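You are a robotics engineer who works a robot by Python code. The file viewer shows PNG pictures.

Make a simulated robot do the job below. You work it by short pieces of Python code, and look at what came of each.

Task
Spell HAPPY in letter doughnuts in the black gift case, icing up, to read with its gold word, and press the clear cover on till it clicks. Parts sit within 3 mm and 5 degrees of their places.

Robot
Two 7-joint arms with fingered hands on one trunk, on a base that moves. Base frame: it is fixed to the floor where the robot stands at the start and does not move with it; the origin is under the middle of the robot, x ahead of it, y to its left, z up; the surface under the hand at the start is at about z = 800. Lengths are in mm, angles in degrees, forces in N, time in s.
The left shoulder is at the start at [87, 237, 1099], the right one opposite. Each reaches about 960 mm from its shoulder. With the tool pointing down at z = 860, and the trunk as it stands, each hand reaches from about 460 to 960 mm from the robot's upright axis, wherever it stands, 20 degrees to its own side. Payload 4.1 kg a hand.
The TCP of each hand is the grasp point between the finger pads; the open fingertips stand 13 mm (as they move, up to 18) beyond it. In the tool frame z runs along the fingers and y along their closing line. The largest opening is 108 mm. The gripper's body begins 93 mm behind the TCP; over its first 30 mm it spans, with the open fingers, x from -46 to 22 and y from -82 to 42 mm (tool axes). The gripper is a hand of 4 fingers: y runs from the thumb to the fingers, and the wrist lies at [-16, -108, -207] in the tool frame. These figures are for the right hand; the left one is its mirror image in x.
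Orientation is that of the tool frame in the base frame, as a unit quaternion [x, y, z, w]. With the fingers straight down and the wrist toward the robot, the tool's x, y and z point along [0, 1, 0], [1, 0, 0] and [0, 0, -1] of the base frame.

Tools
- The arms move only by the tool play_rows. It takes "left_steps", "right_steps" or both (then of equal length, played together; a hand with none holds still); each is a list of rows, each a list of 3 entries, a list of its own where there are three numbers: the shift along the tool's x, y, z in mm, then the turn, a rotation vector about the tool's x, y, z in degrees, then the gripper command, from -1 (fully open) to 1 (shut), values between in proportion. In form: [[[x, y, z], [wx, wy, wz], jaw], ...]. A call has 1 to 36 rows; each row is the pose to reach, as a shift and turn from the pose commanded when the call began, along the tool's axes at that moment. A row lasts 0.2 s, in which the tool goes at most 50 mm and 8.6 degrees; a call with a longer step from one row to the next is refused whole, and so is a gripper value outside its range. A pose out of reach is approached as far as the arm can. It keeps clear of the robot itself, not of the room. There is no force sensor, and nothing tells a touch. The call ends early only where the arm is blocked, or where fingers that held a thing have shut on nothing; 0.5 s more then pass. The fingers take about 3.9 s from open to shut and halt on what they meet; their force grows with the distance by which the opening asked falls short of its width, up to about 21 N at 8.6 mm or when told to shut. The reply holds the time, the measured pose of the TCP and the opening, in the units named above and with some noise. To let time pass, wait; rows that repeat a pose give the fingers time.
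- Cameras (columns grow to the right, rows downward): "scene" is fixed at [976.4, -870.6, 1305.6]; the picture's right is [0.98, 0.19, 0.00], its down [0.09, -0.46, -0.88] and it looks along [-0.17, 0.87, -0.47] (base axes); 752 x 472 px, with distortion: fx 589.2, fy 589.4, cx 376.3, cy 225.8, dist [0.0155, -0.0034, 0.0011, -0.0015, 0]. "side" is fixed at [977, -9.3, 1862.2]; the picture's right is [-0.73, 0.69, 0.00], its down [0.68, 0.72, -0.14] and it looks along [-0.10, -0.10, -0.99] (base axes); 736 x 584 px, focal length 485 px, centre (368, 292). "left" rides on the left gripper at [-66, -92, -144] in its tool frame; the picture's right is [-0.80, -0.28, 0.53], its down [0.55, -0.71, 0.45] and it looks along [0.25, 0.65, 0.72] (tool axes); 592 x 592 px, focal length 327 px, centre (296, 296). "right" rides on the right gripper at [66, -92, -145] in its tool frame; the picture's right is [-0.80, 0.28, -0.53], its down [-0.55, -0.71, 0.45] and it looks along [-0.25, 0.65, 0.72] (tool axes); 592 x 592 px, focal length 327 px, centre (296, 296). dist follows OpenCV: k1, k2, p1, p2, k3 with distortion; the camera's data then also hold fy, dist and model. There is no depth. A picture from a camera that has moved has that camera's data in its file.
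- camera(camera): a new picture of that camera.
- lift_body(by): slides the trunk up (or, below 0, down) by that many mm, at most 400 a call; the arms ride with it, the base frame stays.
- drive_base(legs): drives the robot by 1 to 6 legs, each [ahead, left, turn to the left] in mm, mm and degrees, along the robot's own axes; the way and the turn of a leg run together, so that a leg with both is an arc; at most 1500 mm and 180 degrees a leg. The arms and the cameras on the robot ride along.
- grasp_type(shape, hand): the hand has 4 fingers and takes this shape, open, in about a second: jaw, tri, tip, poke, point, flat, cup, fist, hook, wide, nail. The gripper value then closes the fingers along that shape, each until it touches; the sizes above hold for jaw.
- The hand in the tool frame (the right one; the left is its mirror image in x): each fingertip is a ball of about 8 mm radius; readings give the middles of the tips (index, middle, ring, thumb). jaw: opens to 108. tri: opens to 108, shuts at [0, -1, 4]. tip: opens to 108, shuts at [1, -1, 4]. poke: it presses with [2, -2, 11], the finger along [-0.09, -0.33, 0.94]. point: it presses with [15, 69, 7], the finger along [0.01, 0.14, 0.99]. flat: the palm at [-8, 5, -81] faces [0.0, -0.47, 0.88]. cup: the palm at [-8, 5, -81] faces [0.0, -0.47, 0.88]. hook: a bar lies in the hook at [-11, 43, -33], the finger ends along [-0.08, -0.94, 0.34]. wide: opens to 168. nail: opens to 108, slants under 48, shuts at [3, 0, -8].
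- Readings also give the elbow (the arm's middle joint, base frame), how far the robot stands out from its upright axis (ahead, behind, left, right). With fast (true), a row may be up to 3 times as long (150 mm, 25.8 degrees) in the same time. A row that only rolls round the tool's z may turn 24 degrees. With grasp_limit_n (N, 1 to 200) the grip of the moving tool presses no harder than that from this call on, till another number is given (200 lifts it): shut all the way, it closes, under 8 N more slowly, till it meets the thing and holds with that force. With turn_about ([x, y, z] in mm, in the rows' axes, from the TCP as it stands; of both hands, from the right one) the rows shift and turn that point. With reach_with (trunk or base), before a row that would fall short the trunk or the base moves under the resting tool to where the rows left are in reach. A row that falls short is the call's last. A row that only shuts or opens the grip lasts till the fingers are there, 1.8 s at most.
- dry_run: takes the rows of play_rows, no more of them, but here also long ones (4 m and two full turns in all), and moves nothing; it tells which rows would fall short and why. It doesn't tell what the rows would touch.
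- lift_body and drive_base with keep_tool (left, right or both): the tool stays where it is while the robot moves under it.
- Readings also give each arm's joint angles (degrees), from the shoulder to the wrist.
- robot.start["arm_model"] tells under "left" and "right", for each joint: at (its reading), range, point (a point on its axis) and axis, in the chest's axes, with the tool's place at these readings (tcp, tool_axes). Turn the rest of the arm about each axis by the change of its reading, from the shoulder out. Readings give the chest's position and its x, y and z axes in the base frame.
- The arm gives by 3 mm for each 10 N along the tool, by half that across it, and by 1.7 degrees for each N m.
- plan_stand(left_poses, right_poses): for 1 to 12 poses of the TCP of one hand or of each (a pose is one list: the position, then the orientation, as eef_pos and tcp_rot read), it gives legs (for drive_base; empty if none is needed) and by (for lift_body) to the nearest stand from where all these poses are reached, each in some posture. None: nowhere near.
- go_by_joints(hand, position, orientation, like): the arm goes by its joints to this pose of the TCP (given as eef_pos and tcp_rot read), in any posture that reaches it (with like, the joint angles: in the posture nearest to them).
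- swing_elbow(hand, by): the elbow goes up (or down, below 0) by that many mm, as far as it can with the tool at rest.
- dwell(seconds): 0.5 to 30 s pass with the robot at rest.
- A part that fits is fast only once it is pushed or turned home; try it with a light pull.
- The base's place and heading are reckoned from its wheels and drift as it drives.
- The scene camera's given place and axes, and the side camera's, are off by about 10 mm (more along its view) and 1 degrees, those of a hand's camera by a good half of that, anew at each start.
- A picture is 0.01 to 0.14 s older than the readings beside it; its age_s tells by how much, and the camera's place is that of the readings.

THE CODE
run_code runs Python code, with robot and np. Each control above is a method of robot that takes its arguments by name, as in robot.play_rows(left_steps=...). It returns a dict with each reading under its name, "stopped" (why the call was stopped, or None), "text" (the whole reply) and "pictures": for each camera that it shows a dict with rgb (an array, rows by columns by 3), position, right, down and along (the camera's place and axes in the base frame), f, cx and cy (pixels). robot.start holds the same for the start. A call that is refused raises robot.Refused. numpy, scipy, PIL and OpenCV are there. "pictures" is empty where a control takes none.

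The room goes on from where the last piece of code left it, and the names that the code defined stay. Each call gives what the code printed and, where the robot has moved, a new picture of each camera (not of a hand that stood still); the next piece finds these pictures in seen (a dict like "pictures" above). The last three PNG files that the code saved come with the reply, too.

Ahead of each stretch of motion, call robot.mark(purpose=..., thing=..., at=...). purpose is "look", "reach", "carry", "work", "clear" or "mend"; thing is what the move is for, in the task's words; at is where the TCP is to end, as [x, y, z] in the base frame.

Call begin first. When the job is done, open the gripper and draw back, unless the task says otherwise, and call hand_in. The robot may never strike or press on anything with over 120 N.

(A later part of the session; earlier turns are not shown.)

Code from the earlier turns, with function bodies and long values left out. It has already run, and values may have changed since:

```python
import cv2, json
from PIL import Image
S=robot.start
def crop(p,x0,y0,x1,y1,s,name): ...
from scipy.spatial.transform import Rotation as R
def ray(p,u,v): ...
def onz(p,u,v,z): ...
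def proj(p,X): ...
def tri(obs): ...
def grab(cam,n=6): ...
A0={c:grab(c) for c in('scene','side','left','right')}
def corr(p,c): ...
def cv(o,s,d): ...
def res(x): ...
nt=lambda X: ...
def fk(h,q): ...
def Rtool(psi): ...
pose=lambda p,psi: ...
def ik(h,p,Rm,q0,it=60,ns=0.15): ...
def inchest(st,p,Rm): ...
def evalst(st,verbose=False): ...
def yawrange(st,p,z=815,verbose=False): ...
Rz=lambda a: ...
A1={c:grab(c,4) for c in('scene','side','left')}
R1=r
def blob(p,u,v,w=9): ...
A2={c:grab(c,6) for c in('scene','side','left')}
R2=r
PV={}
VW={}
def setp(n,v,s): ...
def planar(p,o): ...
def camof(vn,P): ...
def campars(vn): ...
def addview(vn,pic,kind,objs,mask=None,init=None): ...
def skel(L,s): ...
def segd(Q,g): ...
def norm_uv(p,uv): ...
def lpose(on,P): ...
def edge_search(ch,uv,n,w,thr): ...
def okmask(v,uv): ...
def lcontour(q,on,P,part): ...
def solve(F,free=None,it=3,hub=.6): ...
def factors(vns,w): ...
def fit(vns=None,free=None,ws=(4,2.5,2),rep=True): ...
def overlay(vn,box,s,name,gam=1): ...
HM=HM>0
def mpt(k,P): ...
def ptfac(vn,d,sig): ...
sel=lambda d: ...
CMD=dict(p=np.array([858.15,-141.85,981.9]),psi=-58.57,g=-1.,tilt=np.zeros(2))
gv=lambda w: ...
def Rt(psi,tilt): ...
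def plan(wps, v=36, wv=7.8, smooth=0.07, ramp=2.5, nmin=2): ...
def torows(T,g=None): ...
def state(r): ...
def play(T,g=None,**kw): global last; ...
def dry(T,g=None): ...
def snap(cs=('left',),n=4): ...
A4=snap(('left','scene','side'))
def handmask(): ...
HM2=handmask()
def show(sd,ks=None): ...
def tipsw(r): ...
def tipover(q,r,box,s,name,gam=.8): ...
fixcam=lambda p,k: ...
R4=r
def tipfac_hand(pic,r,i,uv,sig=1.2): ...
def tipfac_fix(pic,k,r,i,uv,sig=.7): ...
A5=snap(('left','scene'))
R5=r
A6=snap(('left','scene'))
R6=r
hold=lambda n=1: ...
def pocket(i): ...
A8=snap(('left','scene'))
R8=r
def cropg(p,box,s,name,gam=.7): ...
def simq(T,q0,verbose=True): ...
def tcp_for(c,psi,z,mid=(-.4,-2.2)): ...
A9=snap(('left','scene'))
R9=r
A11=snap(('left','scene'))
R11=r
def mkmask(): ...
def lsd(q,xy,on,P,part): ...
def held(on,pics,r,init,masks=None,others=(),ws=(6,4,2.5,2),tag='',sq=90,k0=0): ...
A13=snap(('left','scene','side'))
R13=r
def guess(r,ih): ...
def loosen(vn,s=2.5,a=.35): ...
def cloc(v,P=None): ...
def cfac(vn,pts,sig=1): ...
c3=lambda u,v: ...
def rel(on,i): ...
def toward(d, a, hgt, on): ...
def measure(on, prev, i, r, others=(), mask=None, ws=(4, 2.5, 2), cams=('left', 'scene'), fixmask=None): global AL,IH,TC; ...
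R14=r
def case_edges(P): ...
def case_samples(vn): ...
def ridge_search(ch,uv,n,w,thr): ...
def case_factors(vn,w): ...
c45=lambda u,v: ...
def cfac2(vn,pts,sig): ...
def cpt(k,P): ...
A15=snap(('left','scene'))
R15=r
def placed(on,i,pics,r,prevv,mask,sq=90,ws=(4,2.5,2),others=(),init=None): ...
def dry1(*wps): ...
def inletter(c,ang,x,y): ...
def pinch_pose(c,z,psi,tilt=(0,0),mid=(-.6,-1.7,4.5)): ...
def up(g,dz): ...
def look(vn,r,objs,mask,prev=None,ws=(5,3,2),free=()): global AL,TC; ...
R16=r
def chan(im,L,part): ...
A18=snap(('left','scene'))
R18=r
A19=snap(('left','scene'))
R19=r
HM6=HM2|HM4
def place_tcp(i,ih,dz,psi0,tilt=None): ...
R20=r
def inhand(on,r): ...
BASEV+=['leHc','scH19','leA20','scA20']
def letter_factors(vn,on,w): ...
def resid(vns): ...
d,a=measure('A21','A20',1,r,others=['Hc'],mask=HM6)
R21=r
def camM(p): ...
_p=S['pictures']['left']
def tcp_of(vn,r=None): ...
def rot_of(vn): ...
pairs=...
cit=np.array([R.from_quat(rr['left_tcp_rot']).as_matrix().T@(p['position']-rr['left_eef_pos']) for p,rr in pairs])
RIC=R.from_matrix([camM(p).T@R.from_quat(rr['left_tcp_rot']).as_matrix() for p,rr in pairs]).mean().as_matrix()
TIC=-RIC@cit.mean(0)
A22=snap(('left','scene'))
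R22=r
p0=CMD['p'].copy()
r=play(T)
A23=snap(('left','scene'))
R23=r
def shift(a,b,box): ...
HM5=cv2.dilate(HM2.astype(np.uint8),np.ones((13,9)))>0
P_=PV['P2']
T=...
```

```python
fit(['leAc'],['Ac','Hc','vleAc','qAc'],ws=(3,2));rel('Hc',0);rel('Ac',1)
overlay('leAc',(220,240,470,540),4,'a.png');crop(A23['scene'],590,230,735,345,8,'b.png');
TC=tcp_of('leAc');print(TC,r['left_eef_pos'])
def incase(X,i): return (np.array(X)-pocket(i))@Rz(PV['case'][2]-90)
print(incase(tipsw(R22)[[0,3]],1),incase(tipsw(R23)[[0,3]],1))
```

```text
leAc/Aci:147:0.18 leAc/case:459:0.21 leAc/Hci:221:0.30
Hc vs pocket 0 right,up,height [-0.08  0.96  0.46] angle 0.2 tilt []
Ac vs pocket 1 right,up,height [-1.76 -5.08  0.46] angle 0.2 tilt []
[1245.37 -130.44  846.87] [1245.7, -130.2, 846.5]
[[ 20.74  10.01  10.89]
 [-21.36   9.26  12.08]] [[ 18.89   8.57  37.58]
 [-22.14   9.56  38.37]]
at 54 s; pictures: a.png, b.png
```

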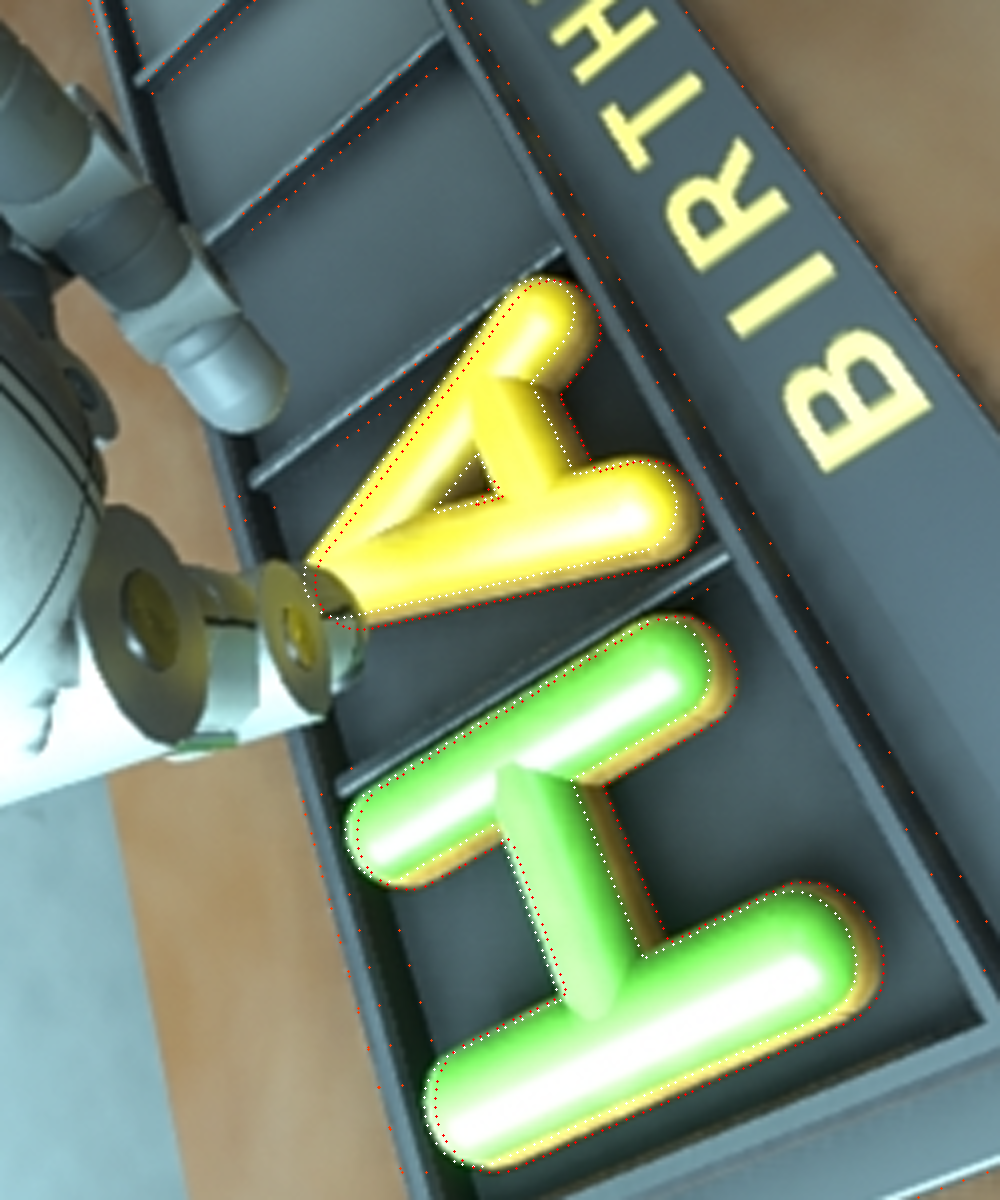

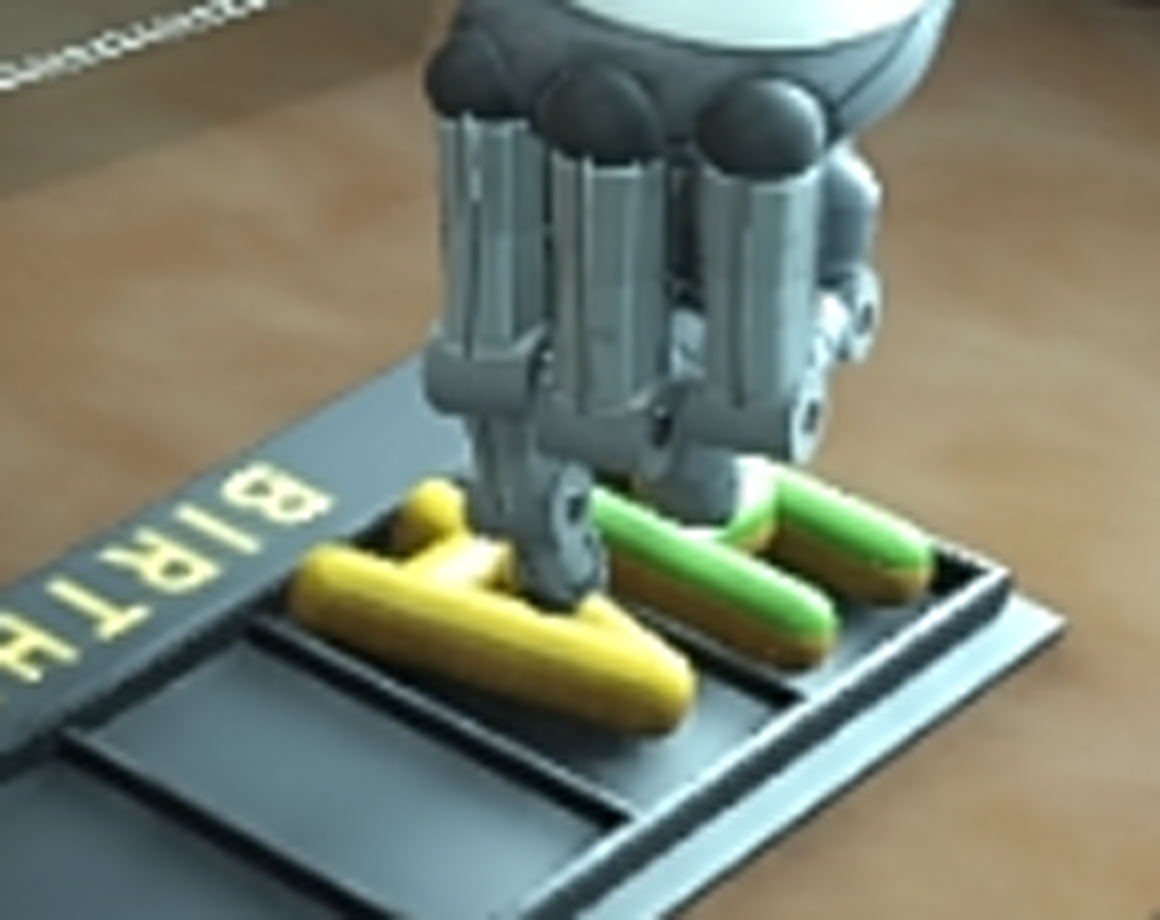

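```python
CMD['p']=(TC+np.array(r['left_eef_pos']))/2
A_=PV['Ac'];zf=PV['case'][3]+PV['cdim'][10]
g=pinch_pose(inletter(A_,A_[2],0.2,19),zf+9.6,A_[2]-90,(0,10),mid=(.2,-.6,3.9))
robot.mark(purpose='mend',thing='letter doughnut A',at=[round(v) for v in g[:3]])
r=play(plan([up(g,19),g],v=9,ramp=1.6))
r=play(hold(),1.0,grasp_limit_n=3)
A24=snap(('left','scene'));R24=r
d,a=placed('Ac',1,{'left':A24['left']},r,'vleA21',HM6,sq=0,others=['Hc'],init=list(A_),ws=(5,3,2))
print(incase(tipsw(r)[[0,3]],1))
overlay('leAc',(220,240,470,540),4,'a.png');crop(A24['scene'],590,230,735,345,8,'b.png');
```

```text
t 55.9 stopped None | pos [1249.0, -134.0, 820.6] err [-0.38 -0.71  1.87] psi -132.0 roterr [-0.43 -0.25 -0.03]
  w 28.2 tips [[0.3, 20.1, 5.0], [1.2, -21.3, 3.4]] q [54.4, 56.7, -24.3, 46.9, 95.6, -85.8, -84.0] elbow [1027.2, 166.1, 1023.2] chest z 1091.8
t 57.2 stopped None | pos [1249.3, -133.8, 818.1] err [-0.08 -0.51 -0.63] psi -132.0 roterr [-0.33 -0.29 -0.02]
  w 14.8 tips [[-1.0, 13.8, 5.2], [0.3, -15.9, 2.9]] q [54.3, 56.7, -24.3, 47.0, 95.6, -85.8, -84.0] elbow [1027.2, 166.1, 1023.2] chest z 1091.8
leAc/Aci:120:0.21 leAc/case:458:0.24 leAc/Hci:204:0.24
size change % [-3.23  0.1  -0.03] sd [0.16 0.19 0.31]
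Ac vs pocket 1 right,up,height [ 0.5  -5.09  0.46] angle -0.3 tilt []
[[ 13.25  13.24   8.02]
 [-16.46  14.08  10.34]]
at 57 s; pictures: scene, left, side, a.png, b.png
```

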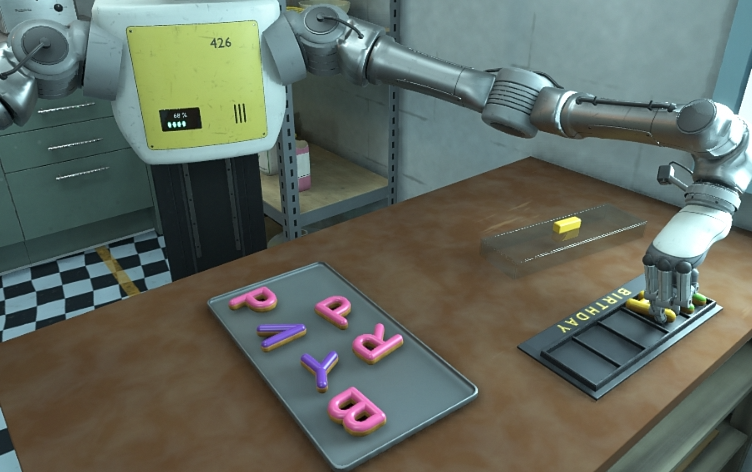

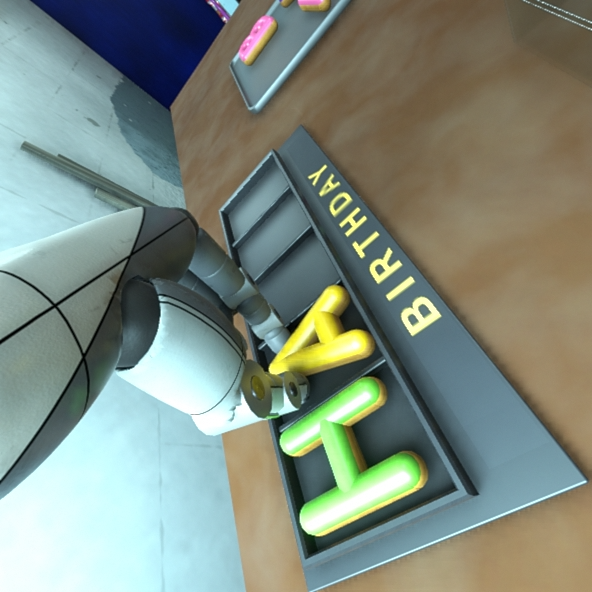

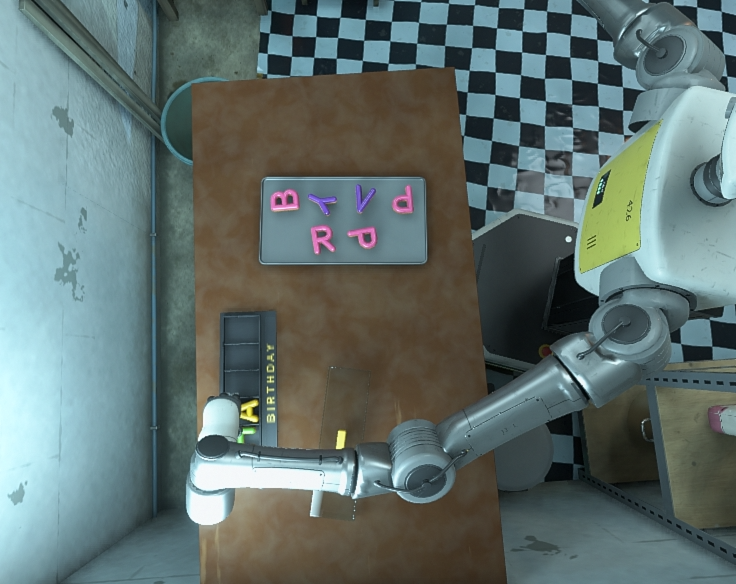

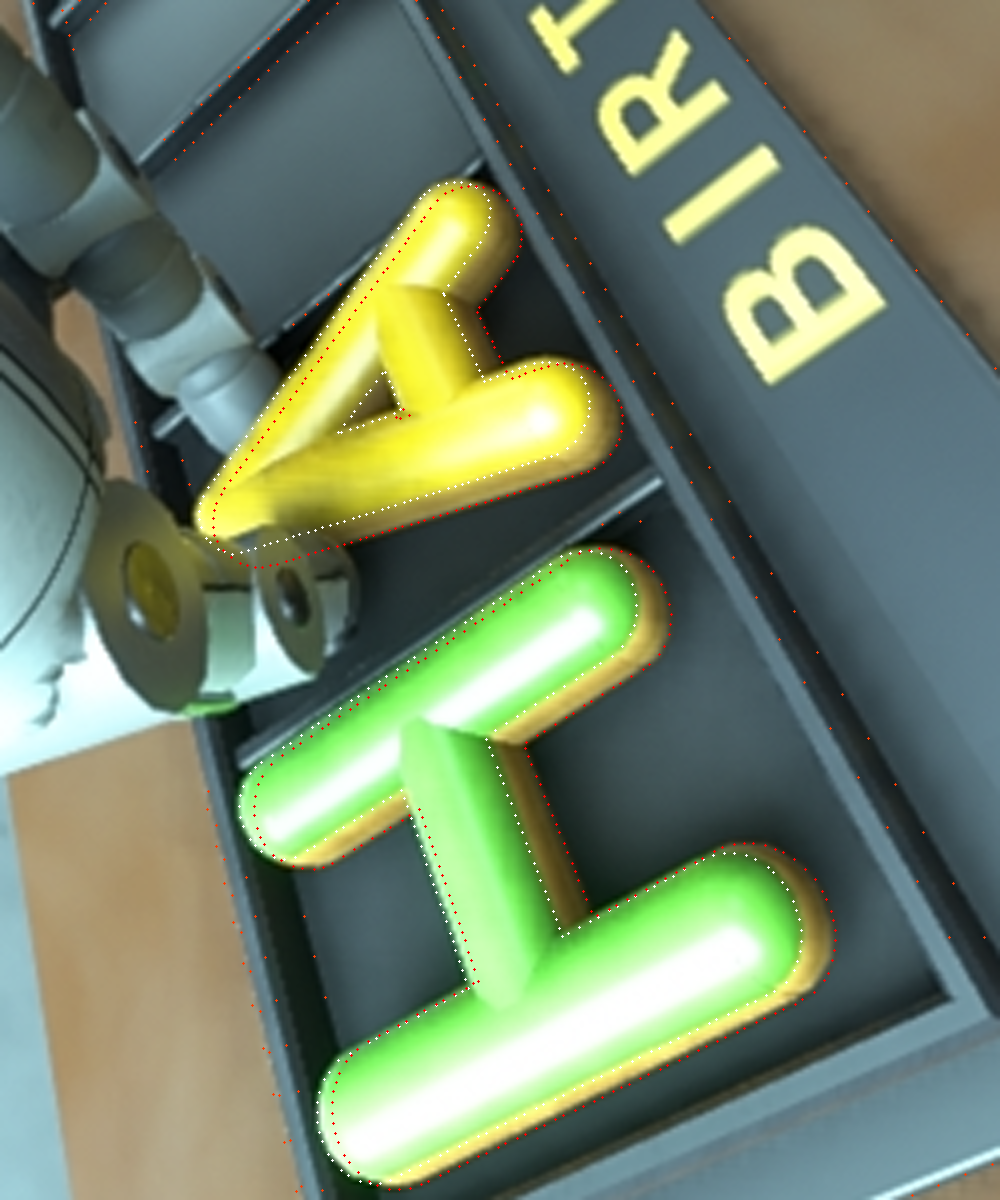

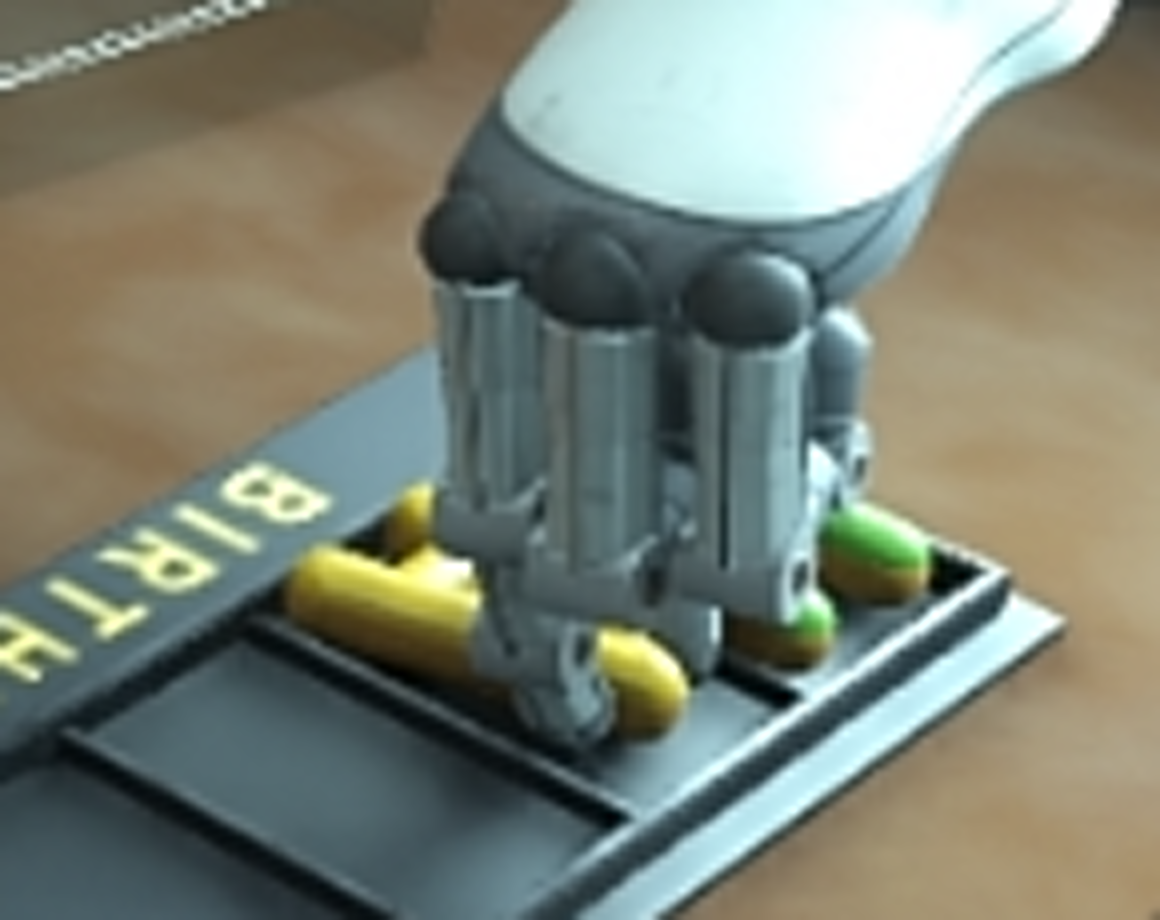

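```python
def cshift(dx,dy,dz,da=0): return (*(CMD['p']+Rz(PV['case'][2]-90)@[dx,dy,dz]),CMD['psi']+da)
r=play(plan([cshift(-.1,5.7,1.2)],v=3,ramp=1))
A25=snap(('left','scene'));R25=r
d,a=placed('Ac',1,{'left':A25['left']},r,'vleA21',HM6,sq=0,others=['Hc'],ws=(5,3,2))
print(incase(tipsw(r)[[0,3]],1),incase(tcp_of('leAc'),1))
overlay('leAc',(220,240,470,540),4,'a.png');
```

```text
t 58.3 stopped None | pos [1254.1, -138.6, 819.2] err [ 0.43 -1.56 -0.73] psi -132.1 roterr [-0.34 -0.29  0.09]
  w 14.7 tips [[-1.5, 14.8, 3.9], [0.3, -15.9, 2.9]] q [56.7, 55.4, -24.8, 42.6, 94.9, -86.4, -86.2] elbow [1024.8, 153.1, 1028.2] chest z 1091.8
leAc/Aci:121:0.18 leAc/case:459:0.25 leAc/Hci:198:0.25
size change % [-7.52  0.33  0.17] sd [0.16 0.19 0.32]
Ac vs pocket 1 right,up,height [0.31 1.18 0.46] angle -2.1 tilt []
[[ 14.58  19.28  10.32]
 [-16.12  20.88  11.44]] [-0.1  20.   14.76]
at 58 s; pictures: scene, left, side, a.png
```

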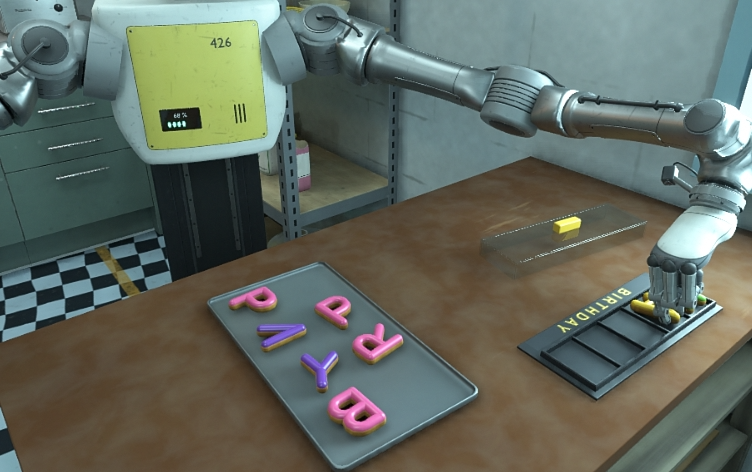

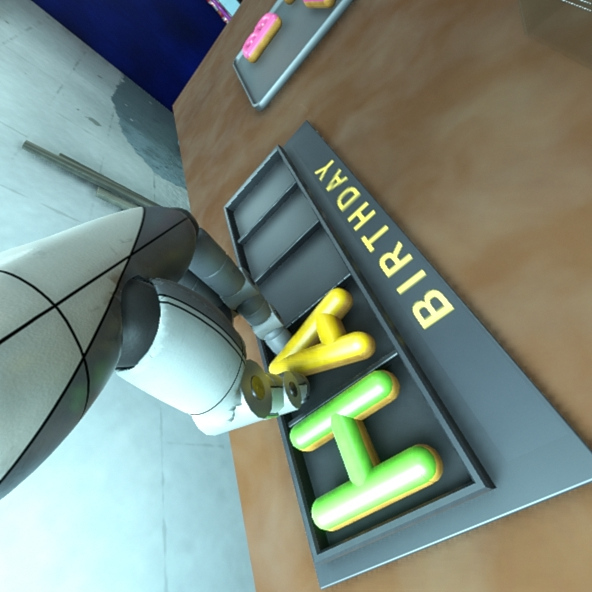

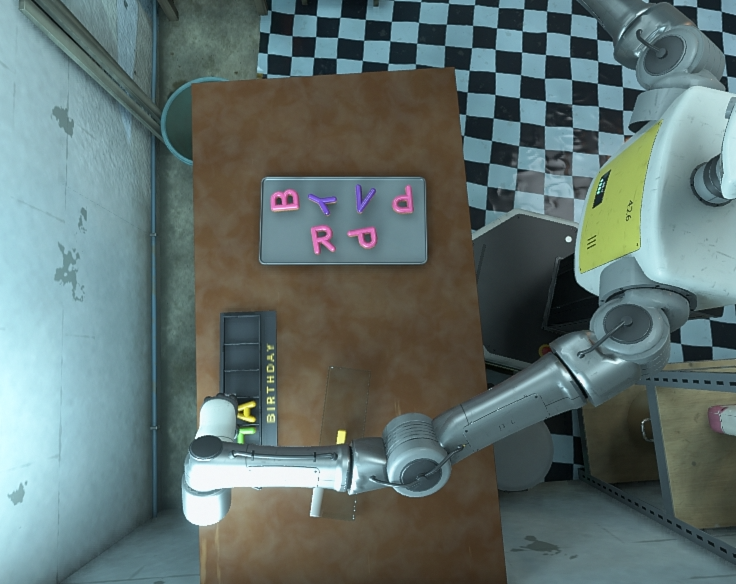

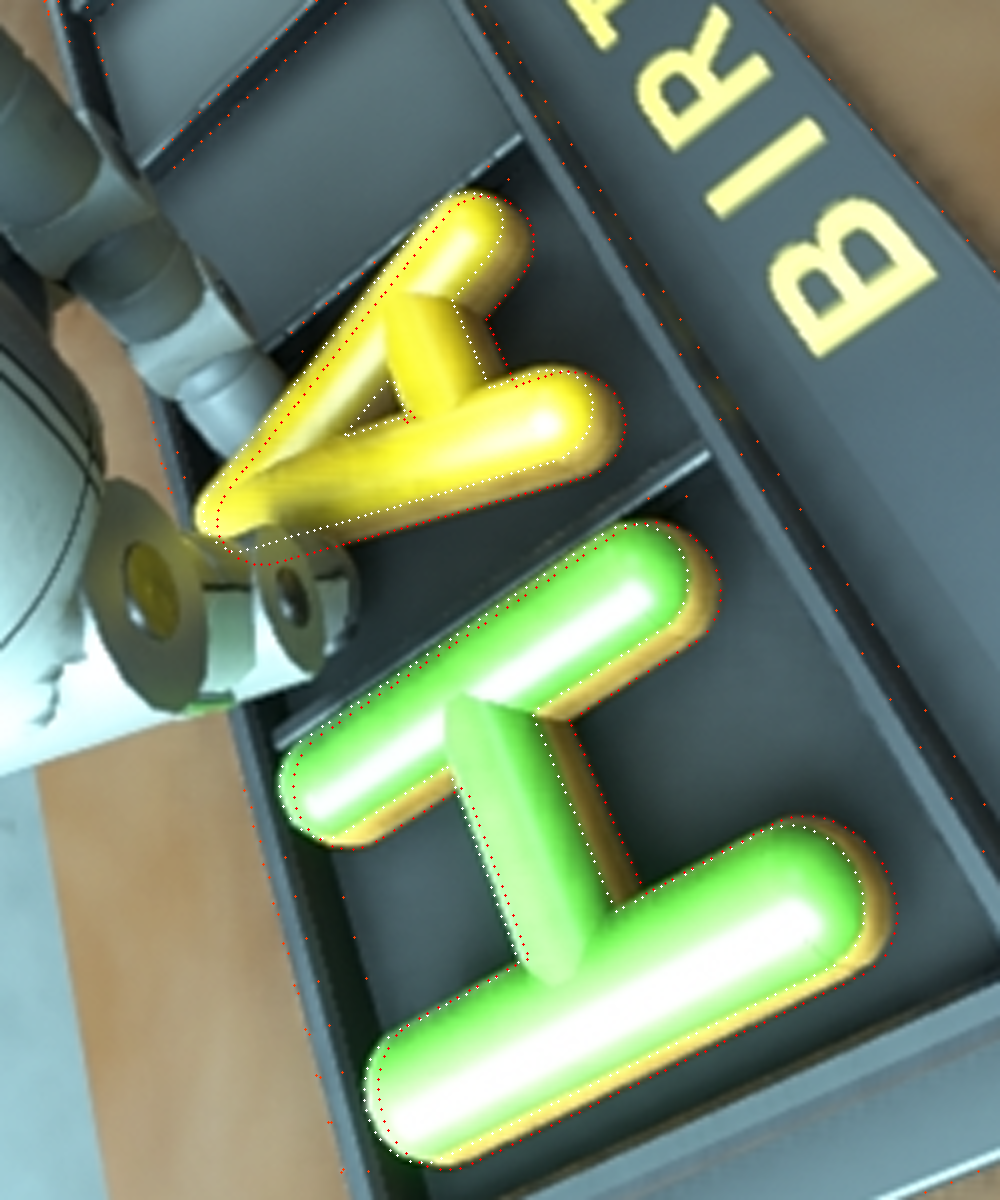

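```python
robot.mark(purpose='clear',thing='letter doughnut A',at=[round(CMD['p'][0]),round(CMD['p'][1]),847])
r=play(hold(),gv(28))
A26=snap(('left',));R26=r
d,a=placed('Ac',1,A26,r,'vleA21',HM6,sq=0,others=['Hc'],ws=(5,3,2))
def clearance(on,r,vn):
    X=tcp_of(vn)+np.array(r['left_fingertips'])[[0,3]]@rot_of(vn).T;t,M=lpose(on,PV);L=(X-t)@M
    print('tips in letter',L.round(1).tolist(),'room',segd(L[:,:2],skel(on[0],PV['shape']))-7.1-np.array([7.4,8.3]))
clearance('Ac',r,'leAc')
overlay('leAc',(220,240,470,540),4,'a.png');
```

```text
t 60.0 stopped None | pos [1254.2, -138.3, 819.7] err [ 0.53 -1.26 -0.23] psi -132.0 roterr [-0.29 -0.18 -0.02]
  w 29.5 tips [[-0.4, 20.7, 4.2], [1.4, -21.8, 2.7]] q [56.7, 55.4, -24.8, 42.6, 94.8, -86.4, -86.2] elbow [1024.8, 153.1, 1028.2] chest z 1091.8
leAc/Aci:128:0.18 leAc/case:461:0.27 leAc/Hci:208:0.27
size change % [ 1.51 -0.02 -0.2 ] sd [0.15 0.18 0.28]
Ac vs pocket 1 right,up,height [-0.69  0.91  0.46] angle -1.7 tilt []
tips in letter [[20.6, 20.0, 10.6], [-21.9, 20.2, 12.2]] room [3.5  3.88]
at 60 s; pictures: scene, left, side, a.png
```

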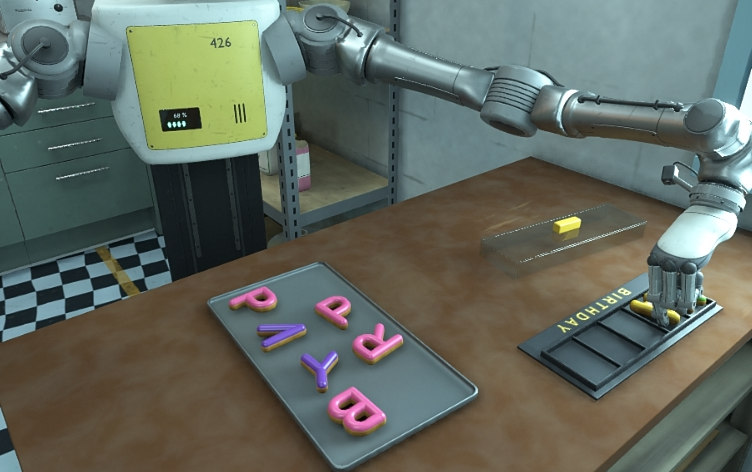

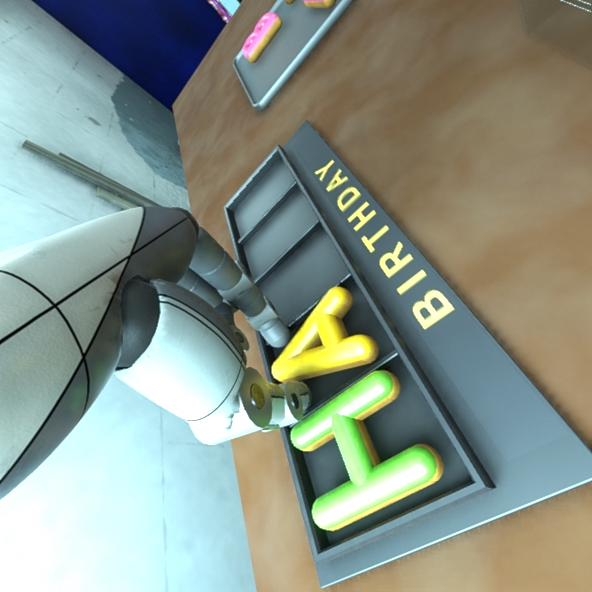

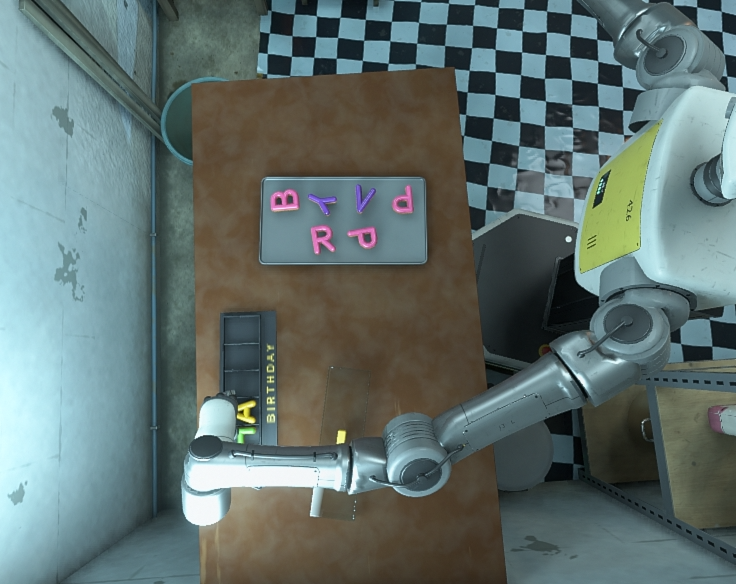

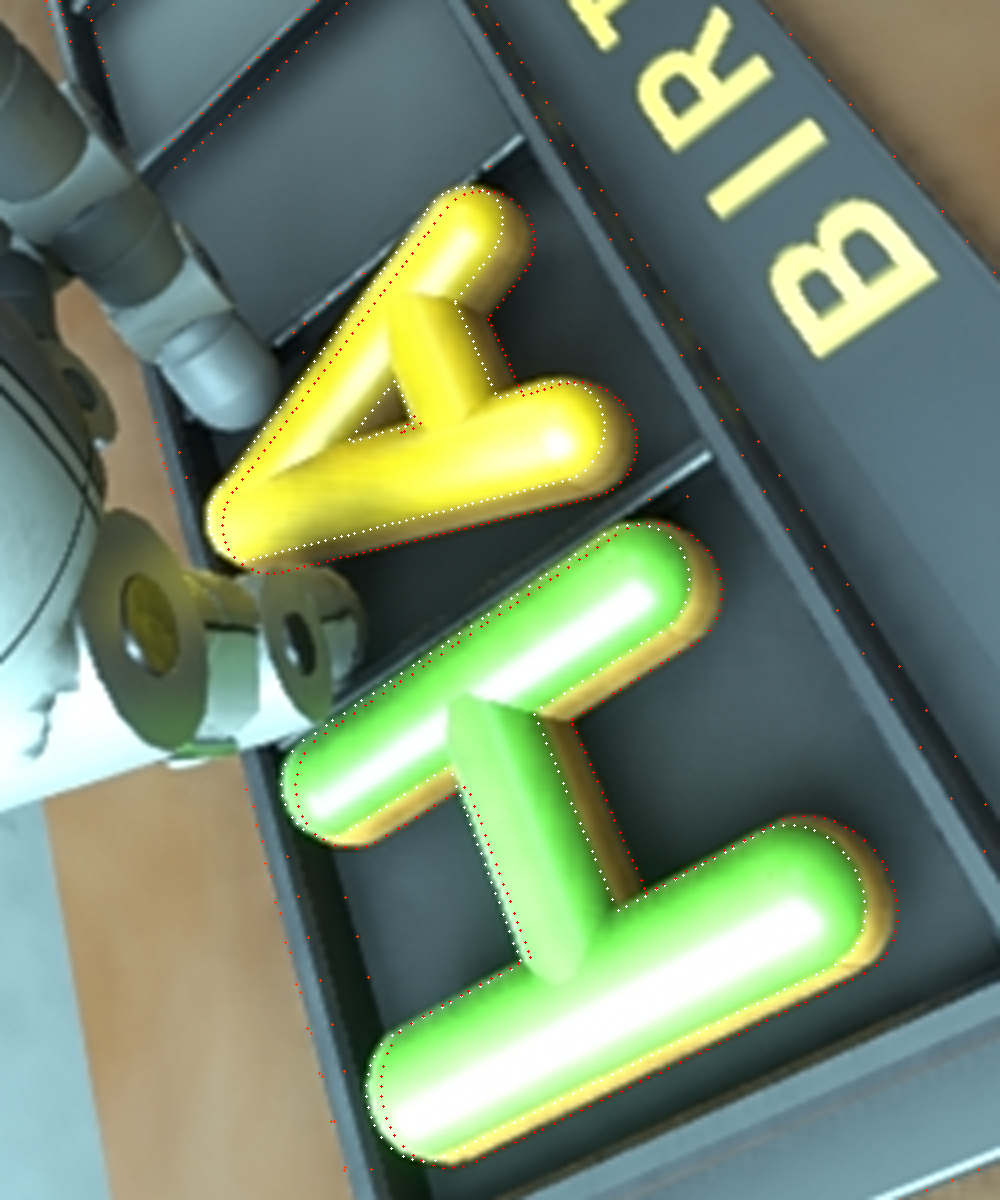

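```python
T=hold(4);T[:,2]+=[3,10,20,27]
r=play(T)
A27=snap(('left','scene'));R27=r
d,a=placed('Ac',1,{'left':A27['left']},r,'vleA21',HM5,sq=0,others=['Hc'],ws=(5,3,2))
def ortho(q,c,ang,z,w=70,h=70,s=6,gam=.8):
    xs=(np.arange(2*w*s)+.5)/s-w;ys=h-(np.arange(2*h*s)+.5)/s;X,Y=np.meshgrid(xs,ys)
    W=np.c_[X.ravel(),Y.ravel(),0*X.ravel()]@Rz(ang-90).T+[c[0],c[1],z];uv=(proj(q,W)-.5).astype(np.float32)
    im=cv2.remap(q['rgb'],uv[:,0].reshape(X.shape),uv[:,1].reshape(X.shape),cv2.INTER_CUBIC);im=(255*(im/255.)**gam).astype(np.uint8)
    for x in range(-w//10*10,w+1,10):
        for y in range(-h//10*10,h+1,10): cv2.circle(im,(int((x+w)*s),int((h-y)*s)),2 if x or y else 4,(255,0,0) if x==0 or y==0 else (255,255,0),-1)
    return im
P_=PV['P2']
ims=[ortho(camof(v,PV),P_,P_[2],z,s=4) for z in(805.3,812) for v in('sc0','r0','si0')]
Image.fromarray(np.vstack([np.hstack(ims[:3]),np.hstack(ims[3:])])).save('a.png')
```

```text
t 61.2 stopped None | pos [1253.4, -140.7, 846.6] err [-0.27 -3.66 -0.33] psi -132.0 roterr [-0.29 -0.18 -0.02]
  w 26.8 tips [[0.3, 22.5, 4.8], [0.5, -23.5, 3.1]] q [57.8, 56.7, -24.3, 44.6, 94.9, -88.1, -83.9] elbow [1026.7, 154.3, 1039.5] chest z 1091.8
leAc/Aci:157:0.20 leAc/case:438:0.26 leAc/Hci:220:0.27
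size change % [2.19 0.51 0.01] sd [0.13 0.15 0.22]
Ac vs pocket 1 right,up,height [-0.83  1.07  0.46] angle -1.5 tilt []
at 61 s; pictures: scene, left, side, a.png
```

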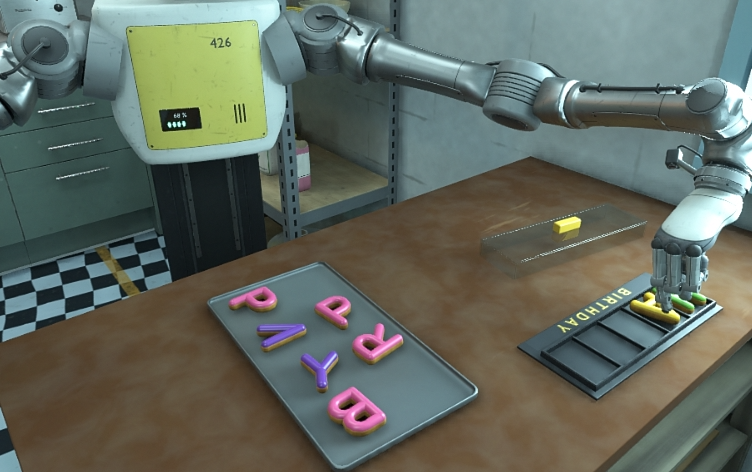

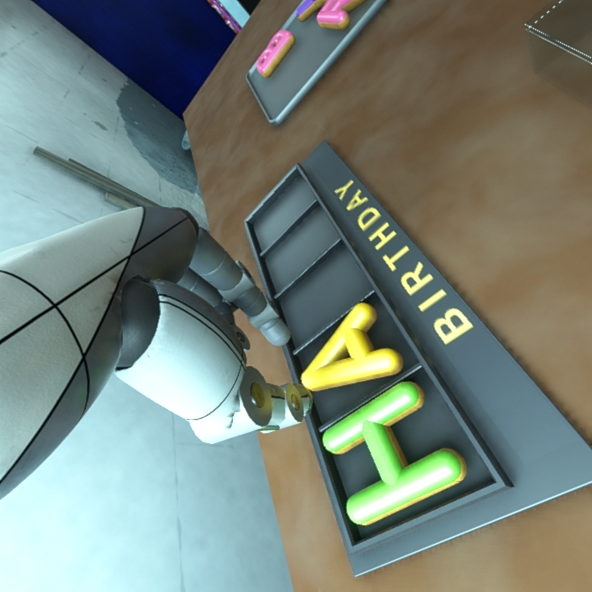

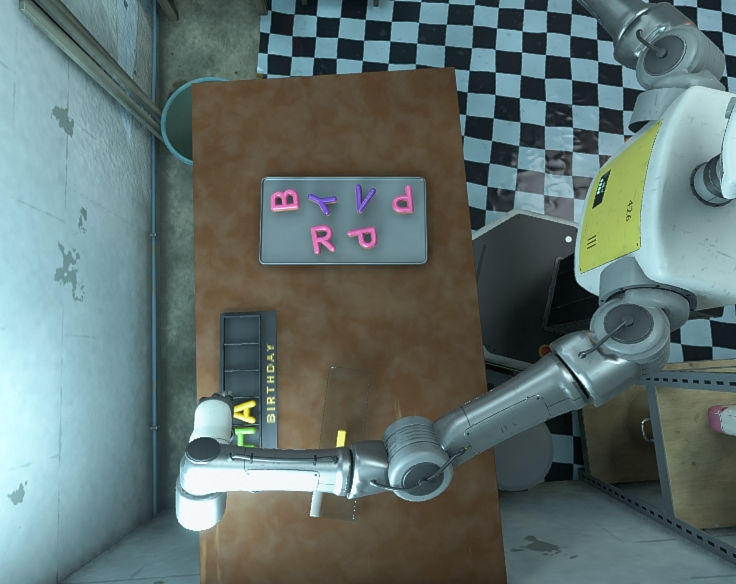

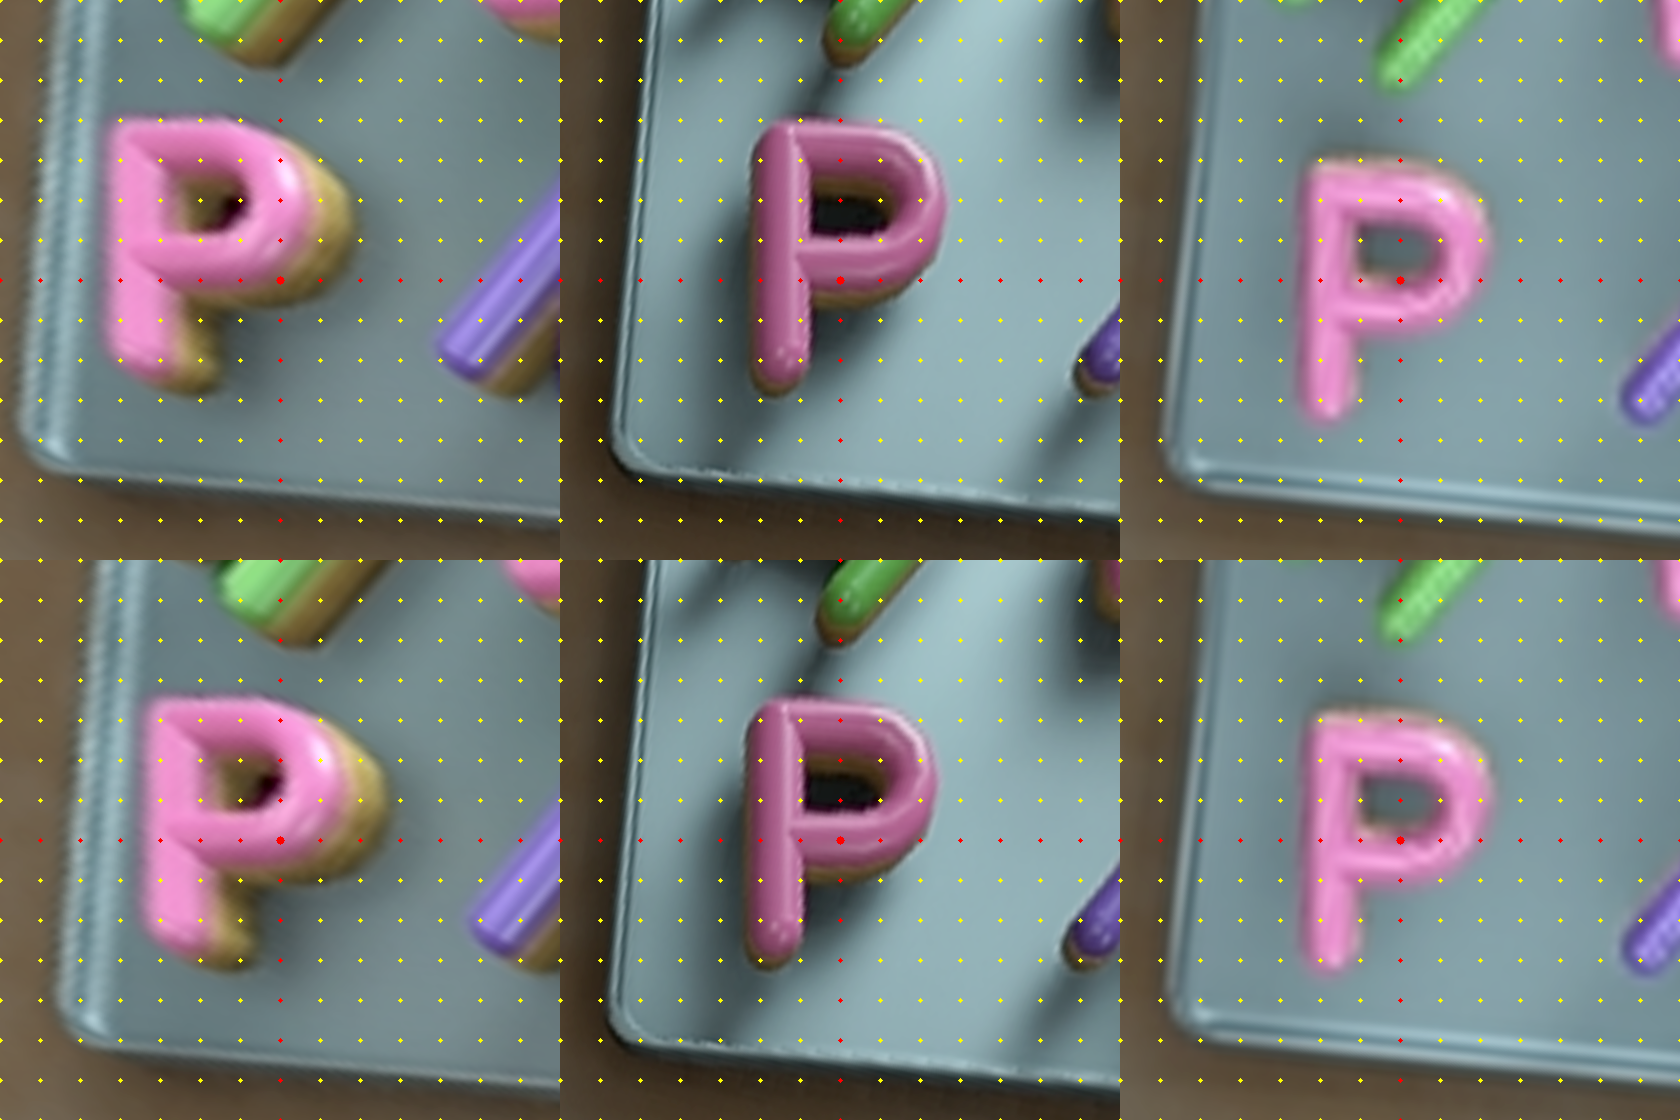

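```python
BASEV+=['leAc']
CMD['p']=tcp_of('leAc');print(CMD['p']);p0=CMD['p']
P_=PV['P2'];g=pinch_pose(inletter(P_,P_[2],0.5,10.9),PV['ztray'][0]+8.8,P_[2]-90,(0,10),mid=(1,-1,4))
robot.mark(purpose='reach',thing='letter doughnut P',at=[round(v) for v in g[:3]])
T=plan([(p0[0]-30,p0[1]-5,880,-126,0,10),(g[0]+40,g[1],885,g[3]-6,0,10),up(g,32)],v=38,smooth=.05);dry(T)
r=play(T,gv(55))
HM7=HM5|(HM&(np.mgrid[:592,:592][0]<470));HM7[380:470,200:322]=True
look('l28',r,['P2','Y','P1'],HM7);R28=r
overlay('l28',(100,100,592,592),2.4,'a.png');
```

```text
[1253.72 -139.14  846.25]
every row is in reach
left fingertips at the last pose, as now bent (base frame): [[698.0, -224.0, 846.0], [677.0, -208.0, 903.0], [684.0, -193.0, 915.0], [663.0, -195.0, 848.0]]
t 66.1 stopped None | pos [679.8, -212.0, 850.0] err [-0.84 -1.31  0.14] psi -38.9 roterr [-0.13 -0.4  -0.06]
  w 51.8 tips [[0.0, 34.7, 4.5], [2.7, -35.1, 3.1]] q [85.2, 29.8, -85.1, 132.0, 61.6, -114.3, 133.3] elbow [908.3, -43.7, 1094.3] chest z 1088.6
l28/P2i:122:0.36 l28/Yi:138:0.18
tcp fit [ 679.13 -211.36  850.14] fit-reading [-0.67  0.64  0.14] sd [0.61 0.59 0.51 0.13 0.14 0.11]
at 66 s; pictures: scene, left, side, a.png
```

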